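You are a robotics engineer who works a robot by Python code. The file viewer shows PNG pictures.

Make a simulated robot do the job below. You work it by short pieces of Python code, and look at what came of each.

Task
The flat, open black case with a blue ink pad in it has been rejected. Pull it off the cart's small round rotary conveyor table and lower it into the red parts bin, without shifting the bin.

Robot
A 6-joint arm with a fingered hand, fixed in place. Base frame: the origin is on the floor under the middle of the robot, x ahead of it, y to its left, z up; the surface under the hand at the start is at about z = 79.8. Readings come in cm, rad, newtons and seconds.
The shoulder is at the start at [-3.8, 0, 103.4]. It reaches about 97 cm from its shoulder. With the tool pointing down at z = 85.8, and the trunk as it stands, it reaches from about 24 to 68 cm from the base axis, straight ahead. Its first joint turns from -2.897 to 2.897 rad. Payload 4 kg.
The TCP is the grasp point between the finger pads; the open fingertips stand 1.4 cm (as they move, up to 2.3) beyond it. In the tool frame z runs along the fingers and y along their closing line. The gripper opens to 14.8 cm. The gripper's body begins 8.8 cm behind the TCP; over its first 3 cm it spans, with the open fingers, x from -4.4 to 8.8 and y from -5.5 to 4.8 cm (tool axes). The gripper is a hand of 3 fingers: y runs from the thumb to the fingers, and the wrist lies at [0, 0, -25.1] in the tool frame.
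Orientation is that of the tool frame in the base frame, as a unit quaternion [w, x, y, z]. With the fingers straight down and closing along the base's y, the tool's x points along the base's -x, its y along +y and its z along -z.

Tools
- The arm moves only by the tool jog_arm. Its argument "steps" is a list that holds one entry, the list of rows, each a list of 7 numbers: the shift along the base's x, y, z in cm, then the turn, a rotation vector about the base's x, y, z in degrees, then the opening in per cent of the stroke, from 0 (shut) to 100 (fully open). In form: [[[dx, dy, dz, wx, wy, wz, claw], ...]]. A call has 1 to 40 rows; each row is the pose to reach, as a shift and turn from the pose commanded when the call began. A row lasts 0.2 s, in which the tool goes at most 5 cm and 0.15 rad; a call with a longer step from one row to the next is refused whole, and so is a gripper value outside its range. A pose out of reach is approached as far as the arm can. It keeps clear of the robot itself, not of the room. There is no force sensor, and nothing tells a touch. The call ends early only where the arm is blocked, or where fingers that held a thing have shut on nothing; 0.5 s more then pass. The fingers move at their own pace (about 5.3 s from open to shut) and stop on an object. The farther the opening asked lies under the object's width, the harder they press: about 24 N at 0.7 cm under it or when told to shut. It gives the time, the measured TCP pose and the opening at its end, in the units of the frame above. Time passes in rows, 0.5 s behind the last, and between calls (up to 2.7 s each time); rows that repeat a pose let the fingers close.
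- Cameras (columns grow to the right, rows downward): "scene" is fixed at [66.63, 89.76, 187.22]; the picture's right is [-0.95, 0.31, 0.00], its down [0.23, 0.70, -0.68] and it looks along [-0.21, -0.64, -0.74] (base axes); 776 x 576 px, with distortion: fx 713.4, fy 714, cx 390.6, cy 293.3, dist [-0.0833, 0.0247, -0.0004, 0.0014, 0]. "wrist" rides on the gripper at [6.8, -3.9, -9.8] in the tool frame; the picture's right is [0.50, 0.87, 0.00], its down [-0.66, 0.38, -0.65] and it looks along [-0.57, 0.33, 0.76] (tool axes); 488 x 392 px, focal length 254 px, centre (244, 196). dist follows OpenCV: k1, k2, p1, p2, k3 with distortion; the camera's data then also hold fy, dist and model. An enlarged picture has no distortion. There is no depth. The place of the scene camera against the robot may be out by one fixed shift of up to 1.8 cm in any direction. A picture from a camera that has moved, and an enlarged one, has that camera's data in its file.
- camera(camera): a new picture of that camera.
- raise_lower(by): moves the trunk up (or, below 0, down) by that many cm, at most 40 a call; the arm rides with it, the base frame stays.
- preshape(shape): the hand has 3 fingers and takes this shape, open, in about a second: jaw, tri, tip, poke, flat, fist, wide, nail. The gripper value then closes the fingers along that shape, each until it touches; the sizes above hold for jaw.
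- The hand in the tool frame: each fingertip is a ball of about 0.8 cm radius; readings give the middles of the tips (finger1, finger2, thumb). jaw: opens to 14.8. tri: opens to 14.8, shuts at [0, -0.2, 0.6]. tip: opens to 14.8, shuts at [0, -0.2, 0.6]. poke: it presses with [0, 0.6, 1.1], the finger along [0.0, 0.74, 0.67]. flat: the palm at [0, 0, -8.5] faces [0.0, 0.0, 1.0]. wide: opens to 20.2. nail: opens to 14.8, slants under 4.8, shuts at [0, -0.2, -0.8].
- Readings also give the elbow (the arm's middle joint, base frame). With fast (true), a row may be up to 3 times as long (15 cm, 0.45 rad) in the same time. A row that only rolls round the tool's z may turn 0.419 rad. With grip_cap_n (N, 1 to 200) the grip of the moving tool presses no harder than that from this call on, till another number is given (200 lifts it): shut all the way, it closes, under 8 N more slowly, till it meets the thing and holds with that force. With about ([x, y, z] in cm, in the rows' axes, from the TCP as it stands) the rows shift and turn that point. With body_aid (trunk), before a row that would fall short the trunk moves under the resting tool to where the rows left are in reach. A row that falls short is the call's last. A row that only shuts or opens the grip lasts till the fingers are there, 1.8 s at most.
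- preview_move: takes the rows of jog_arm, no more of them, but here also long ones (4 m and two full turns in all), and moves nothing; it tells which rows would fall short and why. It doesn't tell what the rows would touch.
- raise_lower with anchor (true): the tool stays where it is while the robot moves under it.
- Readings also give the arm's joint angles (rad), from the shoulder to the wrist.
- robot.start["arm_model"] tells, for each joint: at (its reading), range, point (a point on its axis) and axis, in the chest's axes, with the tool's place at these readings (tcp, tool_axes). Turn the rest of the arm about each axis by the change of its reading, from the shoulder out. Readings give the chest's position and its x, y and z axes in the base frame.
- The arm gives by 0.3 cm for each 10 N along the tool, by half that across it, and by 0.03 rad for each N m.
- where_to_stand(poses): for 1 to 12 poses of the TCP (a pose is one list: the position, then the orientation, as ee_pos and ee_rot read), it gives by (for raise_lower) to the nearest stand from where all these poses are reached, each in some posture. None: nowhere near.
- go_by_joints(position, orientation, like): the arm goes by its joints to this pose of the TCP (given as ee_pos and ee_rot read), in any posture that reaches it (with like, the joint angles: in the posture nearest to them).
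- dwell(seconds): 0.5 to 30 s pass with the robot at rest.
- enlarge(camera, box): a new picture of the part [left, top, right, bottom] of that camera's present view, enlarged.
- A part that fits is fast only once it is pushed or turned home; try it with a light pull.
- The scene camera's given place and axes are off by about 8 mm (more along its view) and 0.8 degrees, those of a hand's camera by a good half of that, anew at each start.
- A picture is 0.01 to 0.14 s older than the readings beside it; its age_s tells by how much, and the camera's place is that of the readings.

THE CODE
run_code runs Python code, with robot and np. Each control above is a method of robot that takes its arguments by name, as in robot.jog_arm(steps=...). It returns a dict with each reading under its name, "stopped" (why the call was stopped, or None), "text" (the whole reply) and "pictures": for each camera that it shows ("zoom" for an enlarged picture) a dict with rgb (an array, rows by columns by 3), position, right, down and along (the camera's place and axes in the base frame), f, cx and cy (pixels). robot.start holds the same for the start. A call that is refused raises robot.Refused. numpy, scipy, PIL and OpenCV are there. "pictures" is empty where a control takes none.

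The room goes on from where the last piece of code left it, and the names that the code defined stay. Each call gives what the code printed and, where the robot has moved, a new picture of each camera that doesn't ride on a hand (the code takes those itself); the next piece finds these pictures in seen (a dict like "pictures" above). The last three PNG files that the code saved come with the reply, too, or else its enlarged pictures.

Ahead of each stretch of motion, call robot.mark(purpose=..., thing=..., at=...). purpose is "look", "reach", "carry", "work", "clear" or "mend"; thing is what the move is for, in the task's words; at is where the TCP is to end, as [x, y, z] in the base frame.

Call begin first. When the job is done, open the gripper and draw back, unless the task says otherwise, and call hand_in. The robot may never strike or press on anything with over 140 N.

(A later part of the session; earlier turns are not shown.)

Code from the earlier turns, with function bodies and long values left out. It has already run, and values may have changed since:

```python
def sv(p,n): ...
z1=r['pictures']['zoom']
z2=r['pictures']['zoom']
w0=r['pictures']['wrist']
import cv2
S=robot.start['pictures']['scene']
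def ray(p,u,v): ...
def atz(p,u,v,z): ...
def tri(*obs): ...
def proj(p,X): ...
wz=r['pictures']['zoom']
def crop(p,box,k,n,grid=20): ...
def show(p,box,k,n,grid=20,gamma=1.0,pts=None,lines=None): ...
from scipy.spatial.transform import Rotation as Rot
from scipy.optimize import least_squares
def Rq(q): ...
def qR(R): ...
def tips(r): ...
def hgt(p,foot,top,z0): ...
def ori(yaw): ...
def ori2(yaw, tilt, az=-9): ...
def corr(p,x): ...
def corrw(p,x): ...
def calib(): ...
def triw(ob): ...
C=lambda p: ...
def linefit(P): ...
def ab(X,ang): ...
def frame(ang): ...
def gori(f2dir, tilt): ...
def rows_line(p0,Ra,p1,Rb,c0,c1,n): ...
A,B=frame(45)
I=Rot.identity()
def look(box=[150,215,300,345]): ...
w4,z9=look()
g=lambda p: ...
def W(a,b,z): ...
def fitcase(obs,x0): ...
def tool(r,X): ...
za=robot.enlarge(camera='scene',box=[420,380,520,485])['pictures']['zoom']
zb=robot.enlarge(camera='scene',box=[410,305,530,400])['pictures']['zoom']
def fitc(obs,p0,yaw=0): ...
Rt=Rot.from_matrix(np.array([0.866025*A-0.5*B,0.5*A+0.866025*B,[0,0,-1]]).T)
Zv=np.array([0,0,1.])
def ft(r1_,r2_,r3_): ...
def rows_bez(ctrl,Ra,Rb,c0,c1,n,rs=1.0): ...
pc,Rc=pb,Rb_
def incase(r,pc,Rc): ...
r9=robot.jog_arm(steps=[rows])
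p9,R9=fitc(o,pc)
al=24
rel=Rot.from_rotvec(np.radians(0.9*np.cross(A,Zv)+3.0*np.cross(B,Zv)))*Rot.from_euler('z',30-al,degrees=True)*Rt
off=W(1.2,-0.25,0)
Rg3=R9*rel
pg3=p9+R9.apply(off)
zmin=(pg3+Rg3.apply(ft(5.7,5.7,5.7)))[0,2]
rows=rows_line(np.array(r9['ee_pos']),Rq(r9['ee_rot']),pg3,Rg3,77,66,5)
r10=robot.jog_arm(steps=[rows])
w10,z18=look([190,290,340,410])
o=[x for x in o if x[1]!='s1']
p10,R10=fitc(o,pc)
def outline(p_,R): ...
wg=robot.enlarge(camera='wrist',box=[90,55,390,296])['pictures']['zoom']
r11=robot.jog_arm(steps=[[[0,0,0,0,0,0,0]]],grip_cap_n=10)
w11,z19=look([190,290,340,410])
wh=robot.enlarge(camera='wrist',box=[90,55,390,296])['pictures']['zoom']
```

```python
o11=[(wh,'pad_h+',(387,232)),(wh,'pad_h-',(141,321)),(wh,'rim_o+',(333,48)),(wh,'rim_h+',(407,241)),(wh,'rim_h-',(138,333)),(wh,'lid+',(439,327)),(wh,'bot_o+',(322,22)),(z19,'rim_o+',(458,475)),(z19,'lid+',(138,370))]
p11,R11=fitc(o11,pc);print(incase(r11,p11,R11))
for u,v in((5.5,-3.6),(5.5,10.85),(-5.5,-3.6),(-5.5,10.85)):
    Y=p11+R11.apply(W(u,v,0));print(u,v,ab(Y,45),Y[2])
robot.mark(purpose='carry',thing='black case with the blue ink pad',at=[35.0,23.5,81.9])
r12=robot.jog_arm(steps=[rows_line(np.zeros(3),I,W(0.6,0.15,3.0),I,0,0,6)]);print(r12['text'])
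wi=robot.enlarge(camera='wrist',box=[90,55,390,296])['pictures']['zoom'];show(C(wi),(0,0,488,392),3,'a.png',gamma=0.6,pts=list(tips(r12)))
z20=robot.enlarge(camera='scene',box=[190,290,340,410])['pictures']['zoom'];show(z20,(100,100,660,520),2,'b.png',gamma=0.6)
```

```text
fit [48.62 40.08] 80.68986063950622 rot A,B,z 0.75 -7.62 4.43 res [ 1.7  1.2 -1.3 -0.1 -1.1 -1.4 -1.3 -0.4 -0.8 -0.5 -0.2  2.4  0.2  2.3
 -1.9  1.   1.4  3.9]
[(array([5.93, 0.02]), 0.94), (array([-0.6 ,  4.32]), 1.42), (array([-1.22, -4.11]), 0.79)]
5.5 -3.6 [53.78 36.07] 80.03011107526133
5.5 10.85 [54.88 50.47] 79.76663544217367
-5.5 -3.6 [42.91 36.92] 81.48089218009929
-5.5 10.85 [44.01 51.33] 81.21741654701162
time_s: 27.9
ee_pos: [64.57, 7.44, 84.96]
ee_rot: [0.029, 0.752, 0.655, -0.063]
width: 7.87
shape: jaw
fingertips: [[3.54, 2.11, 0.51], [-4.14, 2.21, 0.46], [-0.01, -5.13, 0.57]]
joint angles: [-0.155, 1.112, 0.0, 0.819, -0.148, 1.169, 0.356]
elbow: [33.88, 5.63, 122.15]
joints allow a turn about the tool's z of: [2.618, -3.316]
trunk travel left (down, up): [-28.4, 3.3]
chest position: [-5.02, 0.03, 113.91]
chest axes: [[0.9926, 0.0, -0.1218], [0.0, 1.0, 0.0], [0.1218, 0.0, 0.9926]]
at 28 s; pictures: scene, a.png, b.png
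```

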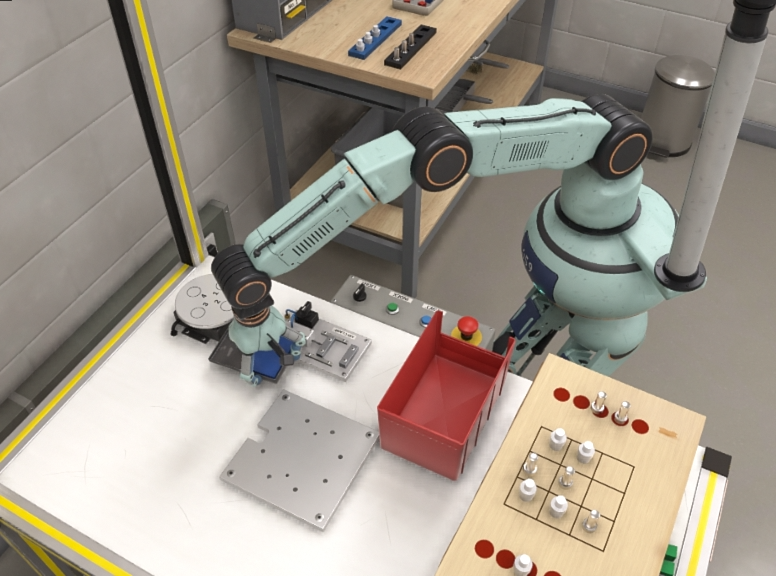

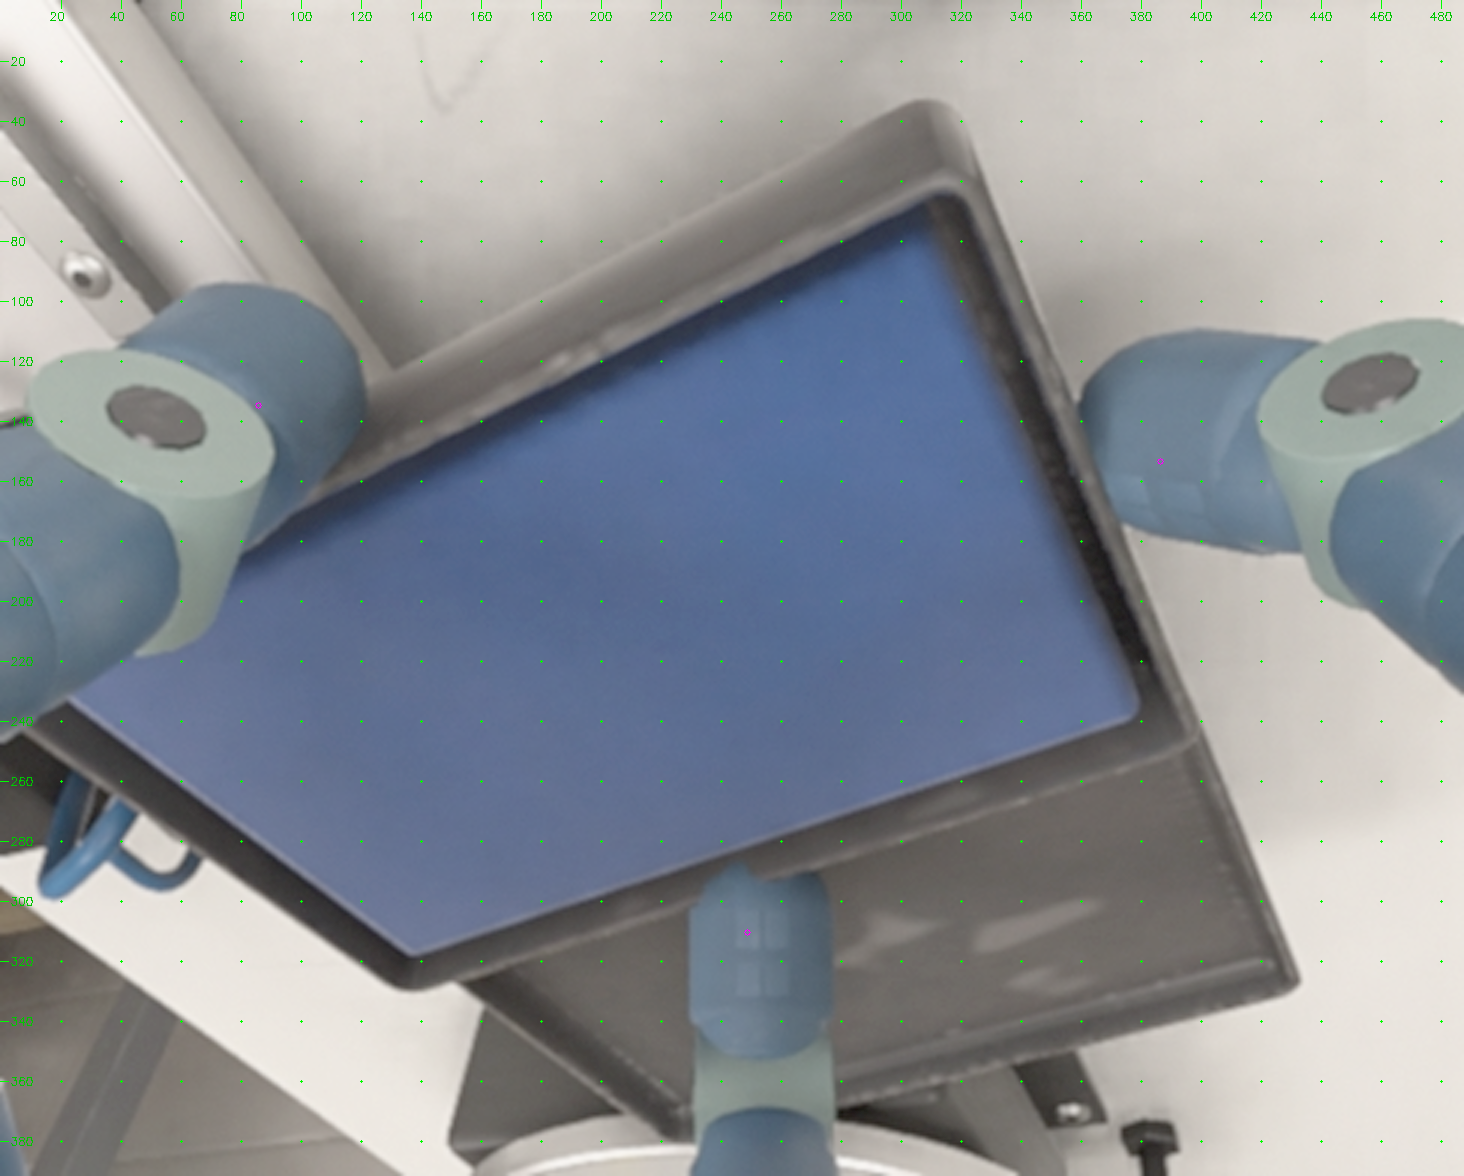

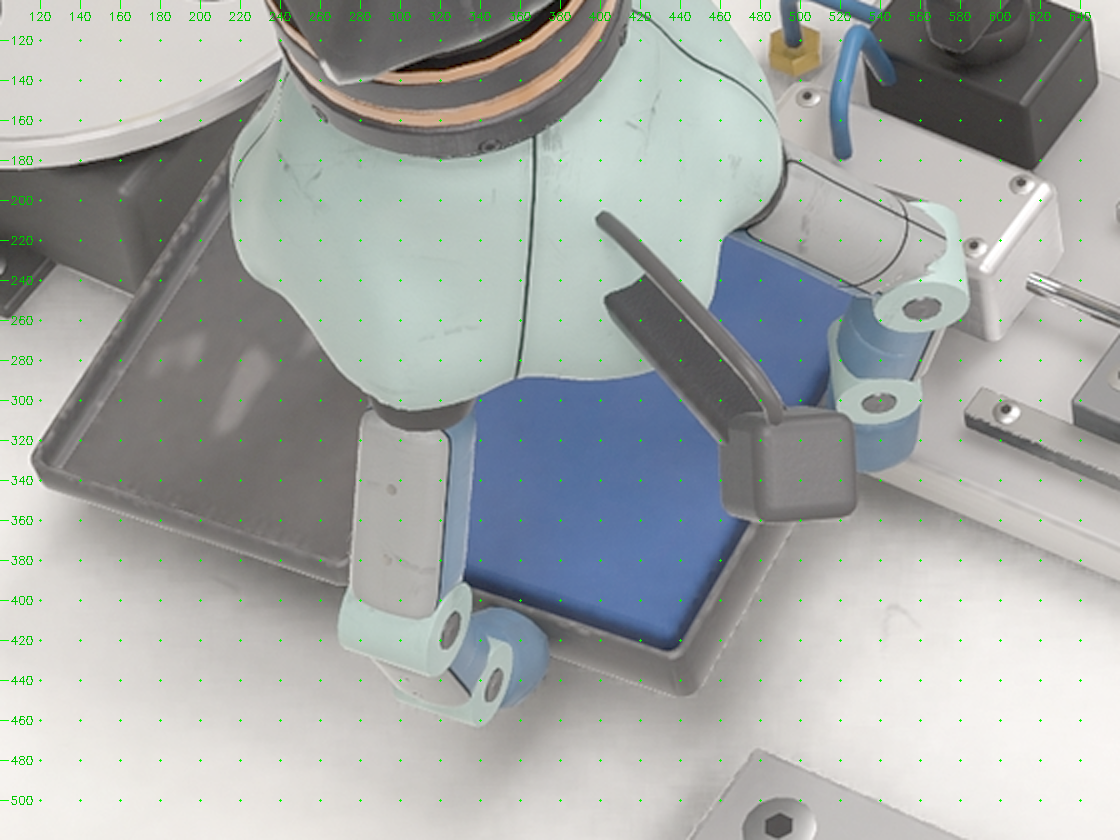

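```python
o12=[(wi,'pad_h+',(379,237)),(wi,'pad_h-',(138,318)),(wi,'rim_o+',(319,58)),(wi,'rim_h+',(398,245)),(wi,'rim_h-',(135,330)),(wi,'lid+',(433,328)),(wi,'bot_o+',(311,33)),(wi,'pad_o+',(310,80)),(z20,'rim_o+',(440,428)),(z20,'bot_o+',(444,448)),(z20,'lid+',(116,330))]
p12,R12=fitc(o12,pc);print(incase(r12,p12,R12))
r13=robot.dwell(seconds=1.5);print(r13['text'])
wj=robot.enlarge(camera='wrist',box=[90,55,390,296])['pictures']['zoom'];show(C(wj),(0,0,488,392),3,'a.png',gamma=0.6,pts=list(tips(r13)))
P0=np.array([x[2] for x in o12[:7]]+[(52,139),(456,127),(252,350)],np.float32).reshape(-1,1,2)
P1,_,_=cv2.calcOpticalFlowPyrLK(g(wi),g(wj),P0,None);print((P1-P0).reshape(-1,2))
```

```text
fit [48.87 40.4 ] 83.48722119463598 rot A,B,z 2.14 -5.64 4.82 res [ 1.   1.1 -1.6  0.4 -0.6  1.  -1.1  0.6 -0.9 -0.5 -0.2  1.5  0.5  0.5
 -1.7 -2.2 -3.4  0.4  0.1  0.8 -0.4  3.6]
[(array([5.99, 0.07]), 1.0), (array([-0.46,  4.2 ]), 1.62), (array([-0.86, -4.18]), 0.86)]
time_s: 29.4
ee_pos: [64.57, 7.45, 84.95]
ee_rot: [0.031, 0.752, 0.656, -0.063]
width: 7.86
shape: jaw
fingertips: [[3.55, 2.08, 0.44], [-3.95, 2.32, 0.52], [-0.01, -5.13, 0.57]]
joint angles: [-0.155, 1.112, 0.0, 0.819, -0.148, 1.169, 0.356]
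elbow: [33.88, 5.63, 122.15]
trunk travel left (down, up): [-28.4, 3.3]
chest position: [-5.02, 0.03, 113.91]
chest axes: [[0.9926, 0.0, -0.1218], [0.0, 1.0, 0.0], [0.1218, 0.0, 0.9926]]
[[ 0.36 -0.23]
 [-0.02  0.05]
 [-0.14 -0.01]
 [-0.28 -0.41]
 [ 0.04 -0.05]
 [-0.19 -0.27]
 [-0.69  0.2 ]
 [ 0.05  0.01]
 [ 0.08 -0.12]
 [ 4.18 -1.7 ]]
at 29 s; pictures: scene, a.png
```

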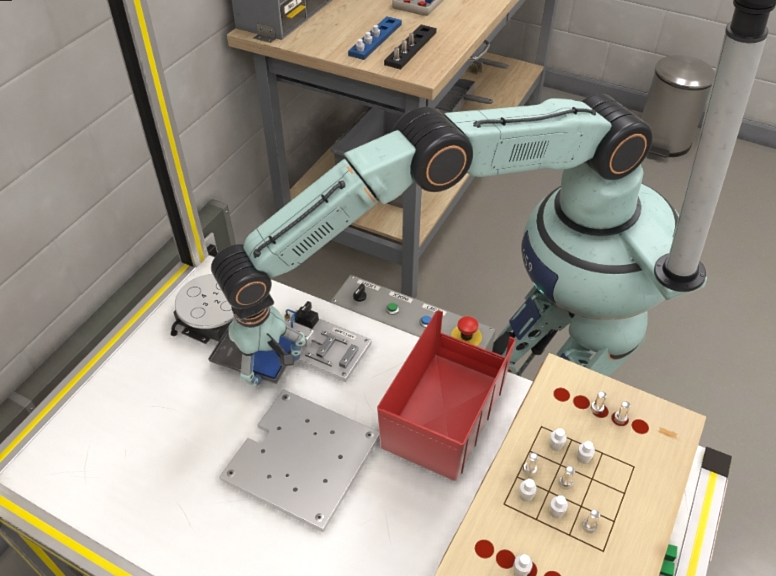

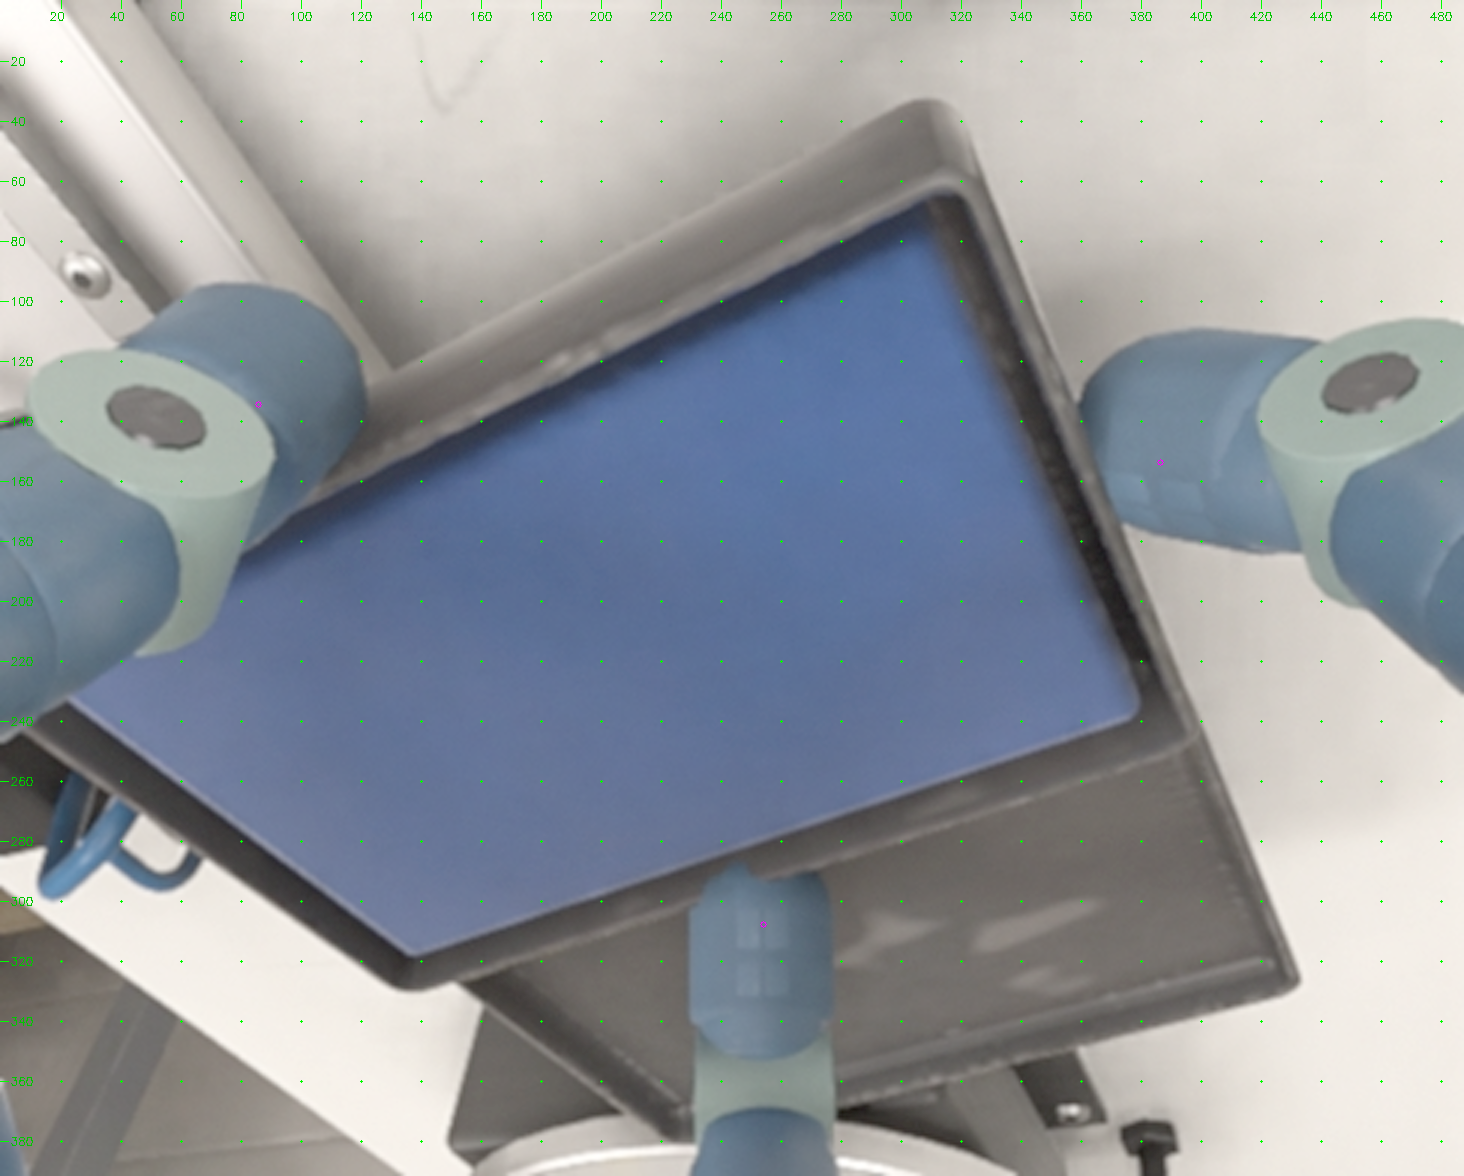

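```python
w13=robot.camera(camera='wrist')['pictures']['wrist'];show(w13,(0,0,488,392),2,'a.png',gamma=0.7)
def capc(p,uv,rad=26):
    u,v=uv;G=g(p).astype(float);l=max(0,u-rad);t=v-16;sub=G[t:v+17,l:u+rad]
    rgb=p['rgb'][t:v+17,l:u+rad].astype(float);m=((rgb[...,1]-rgb[...,0])<3)&(sub<np.percentile(sub,55))
    n,lab,stt,cen=cv2.connectedComponentsWithStats(m.astype(np.uint8));k=1+np.argmax(stt[1:,4]);return cen[k]+[l,t]
k1=capc(w13,(455,180));kt=capc(w13,(28,183));print(k1,kt)
K={}
for nm,o,nn in(('f1m',((w13,*k1),(z20,325,414)),[.5,-.866,0]),('f1d',((wj,456,127),(z20,347,443)),[.5,-.866,0]),('tm',((w13,*kt),(z20,561,254)),[1,0,0]),('td',((wj,52,139),(z20,539,301)),[1,0,0])):
    X,e=triw([(C(p),u,v) for p,u,v in o]);K[nm]=tool(r13,X)-0.98*np.array(nn);print(nm,K[nm],np.hypot(*K[nm][:2]),e)
E={'left rim':(z2,[(166,314),(333,49)],92.28),'right rim':(z2,[(412,425),(559,133)],92.28),'left rim b':(zb,[(50,247),(180,39)],92.28),'right out b':(zb,[(484,575),(660,219)],92.28),'right in b':(zb,[(476,575),(653,216)],92.28),'right out a':(za,[(358,343),(524,0)],92.28),'right in a':(za,[(351,341),(517,0)],92.28),'right foot a':(za,[(320,541),(540,94)],79.8),'back rim':(z2,[(170,328),(400,429)],92.28),'floor left':(z2,[(230,345),(331,174)],80.1),'floor front':(z2,[(335,174),(500,240)],80.1),'front low':(z2,[(346,108),(530,178)],86.6),
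'w left rim':(wz,[(81,0),(232,262)],92.28),'w right rim':(wz,[(312,0),(381,226)],92.28),'w floor left':(wz,[(162,0),(262,207)],80.1),'w right foot':(wz,[(333,8),(374,154)],79.8)}
for k,(p,pp,h) in E.items():
    P=[atz(C(p),*q,h) for q in pp];print(k,round(linefit(P),1),[ab(X,45) for X in P])
print('floor centre',ab(atz(C(za),245,183,80.1),45),ab(atz(C(wz),278,93,80.1),45))
Rh=Rq(r12['ee_rot']);case_R=Rh.inv()*R12;case_p=tool(r12,p12)
print('tool axis in case',ab(case_R.inv().apply([0,0,-1]),45),'tcp in case',ab(case_R.inv().apply(-case_p),45),case_R.inv().apply(-case_p)[2])
for k in K: X=case_R.inv().apply(K[k]-case_p);print(k,ab(X,45),X[2])
```

```text
[448.61 180.82] [ 21.95 182.55]
f1m [ 5.39  3.11 -4.43] 6.226443272345619 [array([-0.3,  1. ]), array([0.5, 0.8])]
f1d [ 4.8   2.85 -1.09] 5.585255005434184 [array([0. , 0.2]), array([0.2, 0.1])]
tm [-0.11 -6.69 -4.59] 6.689881715570571 [array([-0.1, -0.3]), array([-0.2, -0.3])]
td [-0.24 -5.52 -1.27] 5.5250076578102245 [array([0. , 0.5]), array([0.3, 0.4])]
left rim -135.3 [array([54.93, 15.39]), array([32.94, 15.29])]
right rim -135.0 [array([55.2 ,  0.54]), array([32.88,  0.53])]
left rim b -135.1 [array([41.56, 15.43]), array([32.83, 15.42])]
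right out b -134.7 [array([46.28,  0.52]), array([32.82,  0.59])]
right in b -134.6 [array([46.38,  0.71]), array([32.81,  0.8 ])]
right out a -134.3 [array([55.06,  0.44]), array([41.96,  0.6 ])]
right in a -134.3 [array([55.1 ,  0.64]), array([42.05,  0.79])]
right foot a -135.1 [array([54.54,  0.85]), array([36.18,  0.82])]
back rim 134.7 [array([55.65, 14.77]), array([55.72,  1.01])]
floor left -135.0 [array([47.92, 14.76]), array([32.97, 14.76])]
floor front 134.8 [array([32.85, 14.52]), array([32.89,  2.86])]
front low 135.3 [array([32.44, 14.3 ]), array([32.39,  1.83])]
w left rim 45.4 [array([34.64, 15.42]), array([55.03, 15.26])]
w right rim 45.0 [array([38.6 ,  0.63]), array([55.18,  0.65])]
w floor left 45.4 [array([35.4 , 15.18]), array([54.94, 15.05])]
w right foot 44.8 [array([39.81,  0.94]), array([52.74,  1.  ])]
floor centre [44.03  8.06] [44.7  8.4]
tool axis in case [ 0.04 -0.08] tcp in case [1.89 0.11] 1.6689831404549293
f1m [ 8.27 -0.45] 5.8319739416991005
f1d [ 7.51 -0.1 ] 2.5400717815408465
tm [-1.59 -5.85] 5.927689124461726
td [-1.2  -4.53] 2.6854387992528874
at 29 s; pictures: a.png
```

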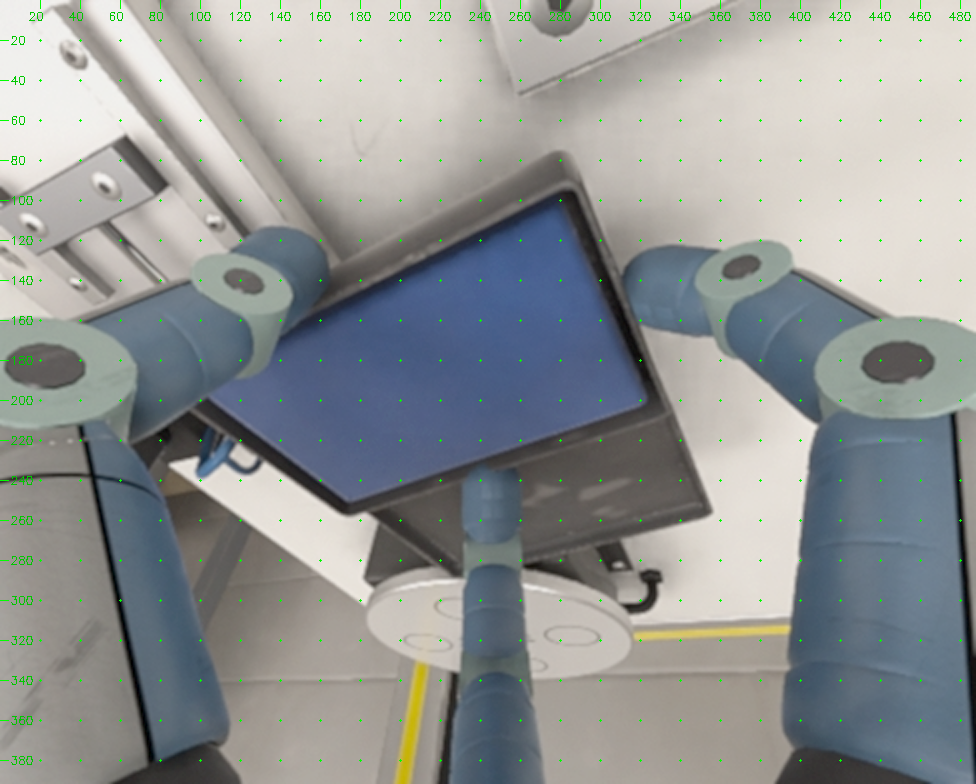

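```python
P=np.array([ab(atz(C(z1),*q,84.6),45) for q in [(151,305),(153,335),(165,365),(200,396),(250,417),(300,424),(350,420),(400,406)]]+[ab(atz(C(z9),*q,84.6),45) for q in [(486,365),(478,405),(450,445),(400,478),(200,325)]])
f=least_squares(lambda x:np.hypot(P[:,0]-x[0],P[:,1]-x[1])-x[2],[44,58,6.8]);print(f.x,f.fun);disc=f.x
for u in(-5.2,-4,-2,0,2):
    Y=p12+R12.apply(W(u,10.85,.72));print(u,ab(Y,45),Y[2],'gap',np.hypot(*(ab(Y,45)-disc[:2]))-disc[2])
wk=robot.enlarge(camera='wrist',box=[150,240,340,390])['pictures']['zoom'];show(C(wk),(0,0,488,392),2,'a.png',gamma=0.7,grid=0)
zz=robot.enlarge(camera='scene',box=[170,265,300,362])['pictures']['zoom'];show(C(zz),(0,0,776,576),1,'b.png',gamma=0.7,grid=0,lines=outline(p12,R12))
```

```text
[43.52 58.22  7.02] [ 0.06  0.09  0.12  0.01 -0.07 -0.11 -0.19 -0.26 -0.16  0.06  0.26  0.31
 -0.11]
-5.2 [44.67 51.67] 84.25631702092642 gap -0.36808423118789513
-4 [45.86 51.57] 84.14050395619932 gap 0.03383719696612619
-2 [47.85 51.4 ] 83.94748218165417 gap 1.0594058513268463
0 [49.83 51.22] 83.75446040710902 gap 2.3992007913728335
2 [51.81 51.05] 83.56143863256386 gap 3.9385884948300456
at 29 s; pictures: a.png, b.png
```

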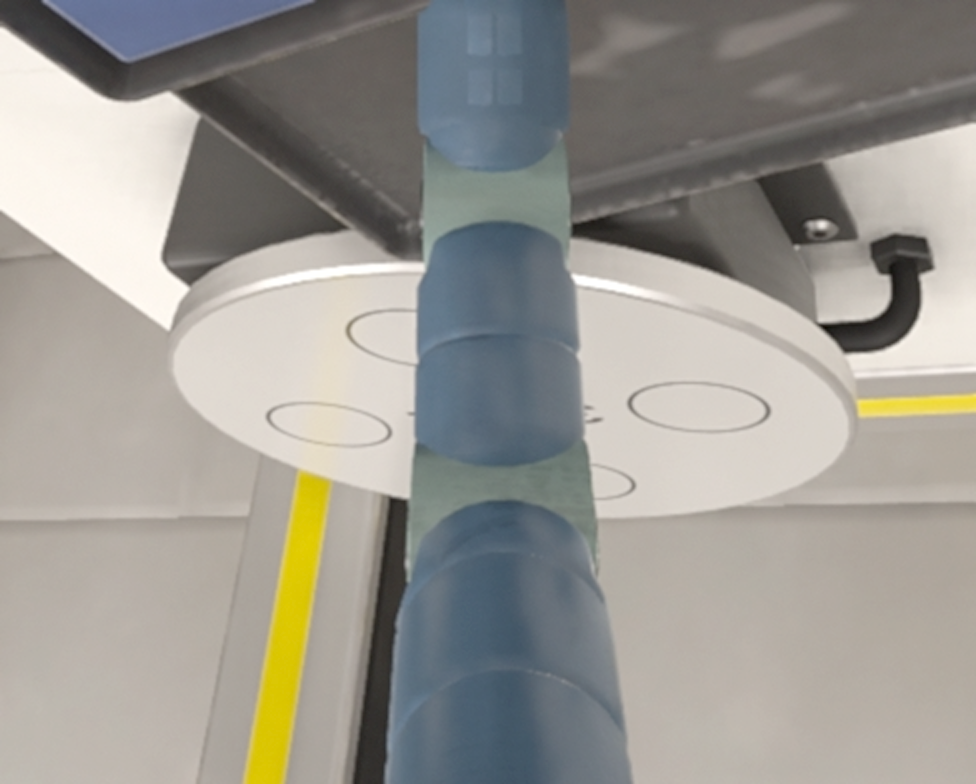

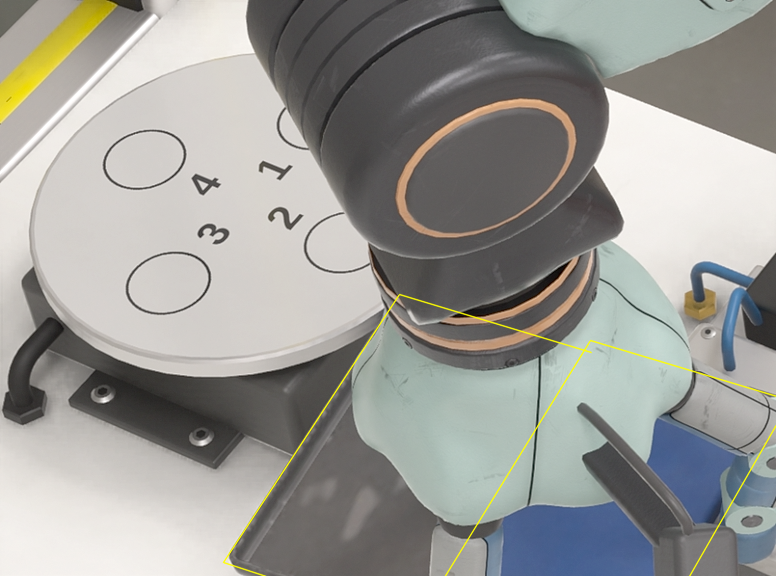

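```python
e=W(0.6,-2.0,0.9)
r14=robot.jog_arm(steps=[rows_bez([np.zeros(3),W(0.3,-1,0),W(0.5,-1.5,0.2),e],I,I,0,0,6)]);print(r14['text'])
wl=robot.enlarge(camera='wrist',box=[90,55,390,296])['pictures']['zoom'];show(C(wl),(0,0,488,392),3,'a.png',gamma=0.6,pts=list(tips(r14)))
z21=robot.enlarge(camera='scene',box=[190,290,340,410])['pictures']['zoom'];show(z21,(100,100,660,520),2,'b.png',gamma=0.6)
P1,_,_=cv2.calcOpticalFlowPyrLK(g(wj),g(wl),P0,None,winSize=(15,15),maxLevel=1);print((P1-P0).reshape(-1,2))
```

```text
time_s: 30.9
ee_pos: [63.68, 9.34, 85.93]
ee_rot: [0.031, 0.752, 0.656, -0.063]
width: 7.86
shape: jaw
fingertips: [[3.55, 2.08, 0.44], [-4.06, 2.36, 0.46], [-0.01, -5.13, 0.57]]
joint angles: [-0.185, 1.07, 0.0, 0.878, -0.15, 1.155, 0.389]
elbow: [33.76, 6.44, 123.99]
joints allow a turn about the tool's z of: [2.618, -3.316]
trunk travel left (down, up): [-28.4, 3.3]
chest position: [-5.02, 0.03, 113.91]
chest axes: [[0.9926, 0.0, -0.1218], [0.0, 1.0, 0.0], [0.1218, 0.0, 0.9926]]
[[-0.16  0.14]
 [-0.03 -0.03]
 [ 1.31  0.04]
 [-0.04  0.22]
 [-0.12 -0.01]
 [-0.1   0.11]
 [22.    1.95]
 [ 0.08  0.12]
 [ 0.39  0.47]
 [-1.6   0.54]]
at 31 s; pictures: scene, a.png, b.png
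```

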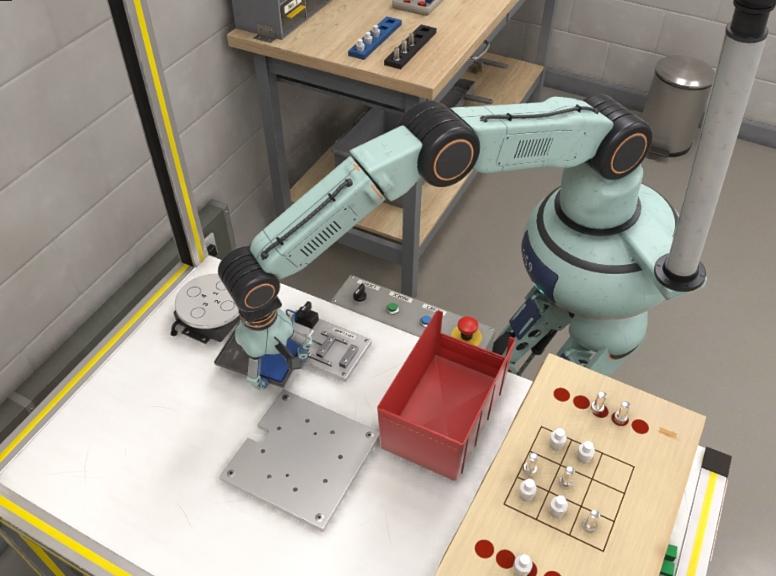

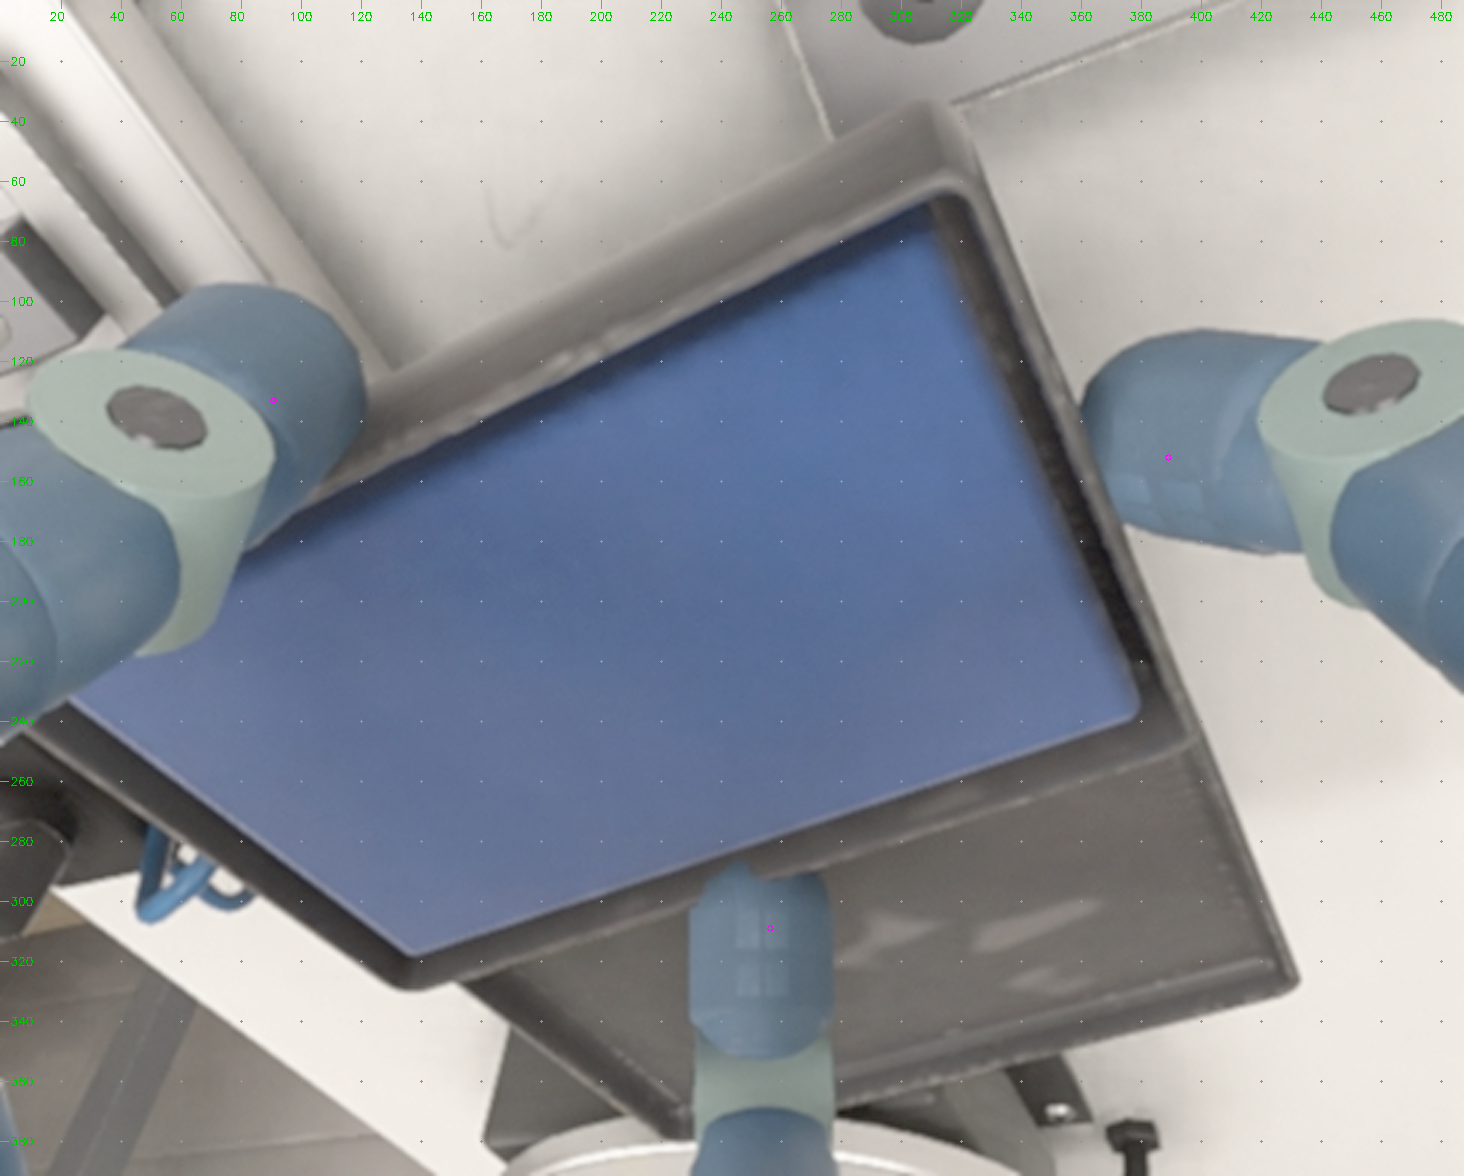

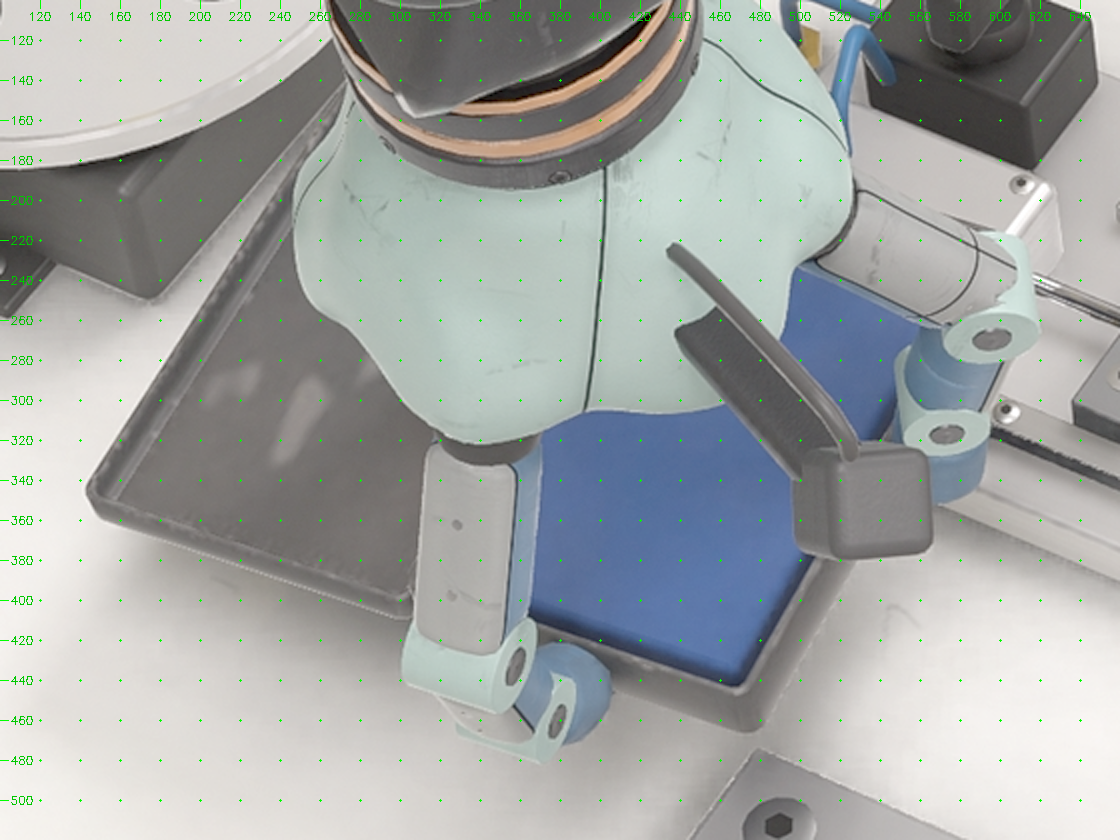

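```python
Rcb=Rot.from_rotvec(np.radians(15)*np.cross(-B,Zv))*Rot.from_euler('z',90,degrees=True)
Rhb=Rcb*case_R.inv()
cpts=np.array([case_p+case_R.apply(W(u,v,h)) for u in(-5.5,5.5) for v,h in((-3.58,0),(-3.58,1.42),(3.58,1.42),(10.85,0),(10.85,.72))])
tp=np.array([[3.55,2.08,.48],[-4.05,2.3,.48],[0,-5.1,.57]])
sph=[(K['f1m'],.95),(K['f1d'],.82),(K['tm'],1.2),(K['td'],1.1),(tp[0],.8),(tp[1],.8),(tp[2],.8),(np.array([-5.5,3.2,-4.5]),1.2),(np.array([7.3,-4.2,-10.3]),2.0),(np.array([0,0,-10]),4.9)]
rc=Rhb.apply(cpts);rs=[(Rhb.apply(c),rad) for c,rad in sph]
bmax=(rc@B).max();bmin=min(c@B-rad for c,rad in rs);print('span',bmin,bmax,bmax-bmin,'low',rc[:,2].min(),[(ab(c,45),round(c[2],1)) for c,_ in rs])
b_t=14.89-0.42-bmax;a_t=41.8;z_floor=80.08-rc[:,2].min()
over=W(a_t,b_t,94.0-rc[:,2].min());print(b_t,z_floor,over)
p14=np.array(r14['ee_pos']);R14=Rq(r14['ee_rot'])
rows=rows_bez([p14,p14+W(0.5,-3,12),over+W(2,5,6),over],R14,Rhb,0,0,24)
for rw in rows:
    Rr=Rot.from_rotvec(np.radians(rw[3:6]))*R14;Q=p14+rw[:3]+Rr.apply(np.vstack([cpts,tp+[0,0,.8]]))
    print(ab(p14+rw[:3],45),'minb %.1f maxb %.1f mina %.1f minz %.1f'%((Q@B).min(),(Q@B).max(),(Q@A).min(),Q[:,2].min()))
pv=robot.preview_move(steps=[rows+[[rows[-1][0],rows[-1][1],rows[-1][2]-14.0]+rows[-1][3:]]]);print(pv['text'])
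if 'would fall short' not in pv['text']:
    robot.mark(purpose='carry',thing='black case with the blue ink pad',at=[float(over[0]),float(over[1]),float(z_floor)])
    r15=robot.jog_arm(steps=[rows]);print(r15['text'],ab(r15['ee_pos'],45),(Rq(r15['ee_rot'])*Rhb.inv()).as_rotvec(degrees=True))
    w15,z22=look([360,270,560,450])
```

```text
span -6.036759358227998 7.07468561979911 13.111444978027109 low -3.5250372864964126 [(array([-0.56, -5.09]), np.float64(5.7)), (array([-0.21, -5.2 ]), np.float64(2.3)), (array([-5.96,  4.46]), np.float64(3.2)), (array([-4.64,  3.25]), np.float64(0.2)), (array([-0.07, -4.12]), np.float64(0.4)), (array([4.12, 2.13]), np.float64(-0.6)), (array([-4.27,  2.43]), np.float64(-1.5)), (array([5.25, 4.  ]), np.float64(4.1)), (array([-8.22, -1.72]), np.float64(10.3)), (array([-0.79,  2.22]), np.float64(9.7))]
7.39531438020089 83.60503728649641 [34.79 24.33 97.53]
[51.64 38.38] minb 34.3 maxb 49.7 mina 43.8 minz 83.7
[51.65 38.25] minb 34.1 maxb 49.7 mina 43.8 minz 84.1
[51.65 37.97] minb 33.8 maxb 49.6 mina 43.7 minz 84.9
[51.61 37.51] minb 33.2 maxb 49.4 mina 43.6 minz 85.9
[51.51 36.81] minb 32.3 maxb 49.0 mina 43.4 minz 87.0
[51.31 35.84] minb 31.2 maxb 48.2 mina 43.1 minz 88.3
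[51.   34.57] minb 29.7 maxb 47.2 mina 42.7 minz 89.7
[50.59 33.02] minb 28.0 maxb 45.8 mina 42.3 minz 91.1
[50.07 31.23] minb 26.1 maxb 44.1 mina 41.8 minz 92.2
[49.47 29.24] minb 24.0 maxb 42.1 mina 41.3 minz 93.2
[48.79 27.1 ] minb 21.8 maxb 39.8 mina 40.8 minz 94.1
[48.05 24.85] minb 19.5 maxb 37.3 mina 40.3 minz 94.8
[47.28 22.56] minb 17.3 maxb 34.7 mina 39.9 minz 95.4
[46.5  20.28] minb 15.1 maxb 31.9 mina 39.5 minz 95.8
[45.72 18.04] minb 12.9 maxb 29.1 mina 39.1 minz 96.1
[44.96 15.91] minb 11.0 maxb 26.3 mina 38.8 minz 96.3
[44.25 13.93] minb 9.2 maxb 23.7 mina 38.6 minz 96.3
[43.6  12.15] minb 7.6 maxb 21.3 mina 38.4 minz 96.1
[43.03 10.62] minb 6.2 maxb 19.1 mina 38.3 minz 95.8
[42.57  9.38] minb 5.1 maxb 17.3 mina 38.1 minz 95.4
[42.21  8.45] minb 4.2 maxb 16.0 mina 37.9 minz 94.9
[41.97  7.84] minb 3.5 maxb 15.0 mina 37.7 minz 94.4
[41.84  7.5 ] minb 3.2 maxb 14.6 mina 37.6 minz 94.1
[41.8  7.4] minb 3.1 maxb 14.5 mina 37.6 minz 94.0
every row is in reach
fingertips at the last pose, as now bent (base frame): [[31.8, 27.2, 83.9], [39.2, 25.8, 82.8], [33.5, 19.6, 82.0]]
time_s: 36.1
ee_pos: [34.66, 24.26, 97.39]
ee_rot: [-0.066, 0.117, 0.986, 0.102]
width: 7.84
shape: jaw
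fingertips: [[3.46, 2.12, 0.63], [-4.13, 2.18, 0.59], [-0.01, -5.13, 0.57]]
joint angles: [-0.459, 0.316, 0.0, 2.026, 0.293, 0.712, -1.101]
elbow: [15.65, 6.91, 146.36]
joints allow a turn about the tool's z of: [4.014, -1.92]
trunk travel left (down, up): [-28.4, 3.3]
chest position: [-5.02, 0.03, 113.91]
chest axes: [[0.9926, 0.0, -0.1218], [0.0, 1.0, 0.0], [0.1218, 0.0, 0.9926]] [41.66  7.35] [0.2  0.29 0.06]
at 36 s; pictures: scene, a.png, b.png
```

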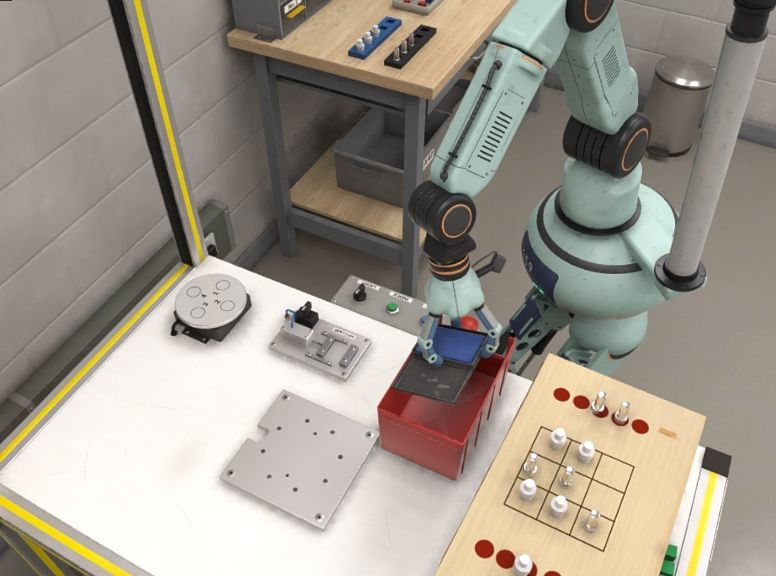

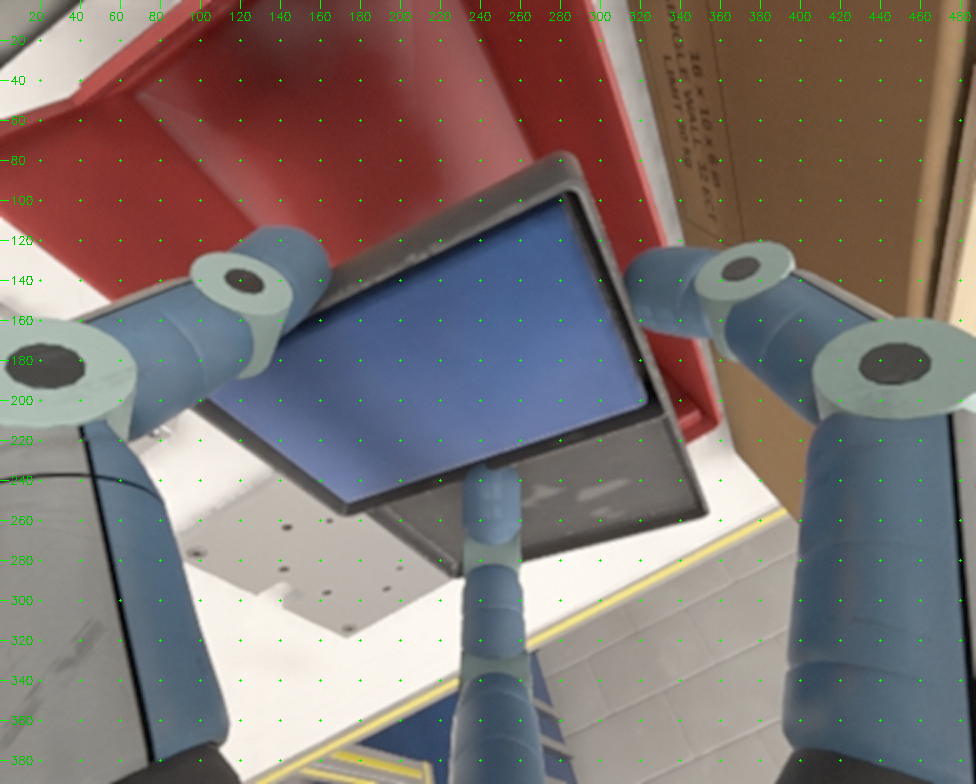

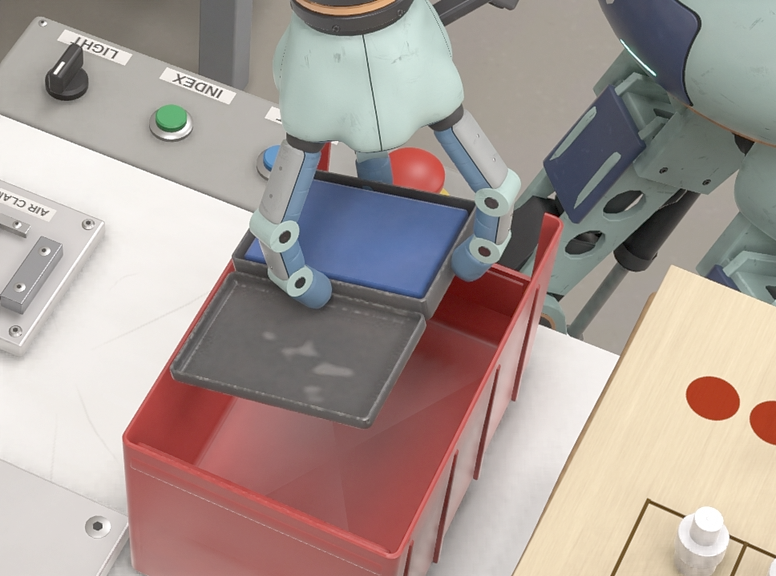

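```python
def binlines(bc=7.96,ac=44.05):
    L=[]
    for z,hb,ha in((92.28,7.41,11.7),(92.28,7.21,11.5),(80.08,6.89,11.2)):
        L.append([W(ac+s*ha,bc+t*hb,z) for s,t in((1,1),(1,-1),(-1,-1),(-1,1),(1,1))])
    return L
def caselines(r):
    R=Rq(r['ee_rot']);return outline(np.array(r['ee_pos'])+R.apply(case_p),R*case_R)
w16=robot.camera(camera='wrist')['pictures']['wrist']
show(C(w16),(0,0,400,300),3,'a.png',gamma=0.7,lines=binlines()+caselines(r15))
R=Rq(r15['ee_rot']);kp=[np.array(r15['ee_pos'])+R.apply(K[k]-0.98*np.array([.5,-.866,0])) for k in('f1m','f1d')]
show(C(z22),(100,140,600,576),2,'b.png',gamma=0.7,lines=binlines()+caselines(r15),pts=kp)
for k,(pp,h) in {'left':([(0,109),(55,151)],92.28),'right out':([(292,0),(360,210)],92.28),'floor corner':([(69,46),(128,112)],80.1),'floor right':([(232,0),(268,81)],80.1),'box foot':([(330,85),(368,225)],79.8)}.items():
    print(k,[ab(atz(C(w16),*q,h),45) for q in pp])
X,e=triw([(C(w0),292,232),(C(S),436,576)]);print(X,e)
X,e=triw([(C(w0),300,89),(C(S),541,427)]);print('board',ab(X,45),X,e,ab(atz(C(S),549,354,X[2]),45),ab(atz(C(S),438,575,X[2]),45))
```

```text
left [array([33.89, 15.54]), array([36.68, 15.51])]
right out [array([37.28,  0.9 ]), array([54.95,  0.78])]
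floor corner [array([33.11, 14.83]), array([39.62, 14.93])]
floor right [array([37.17,  1.36]), array([44.78,  1.42])]
box foot [array([49.22, -4.69]), array([77.89, -4.32])]
[51.42 57.97 96.67] [array([ 1.1, -0.3]), array([-0.7, -0.3])]
board [50.24 -9.25] [28.98 42.07 96.84] [array([ 0.4, -0.2]), array([-0.4, -0.1])] [36.62 -5.98] [77.18 -4.93]
at 36 s; pictures: a.png, b.png
```

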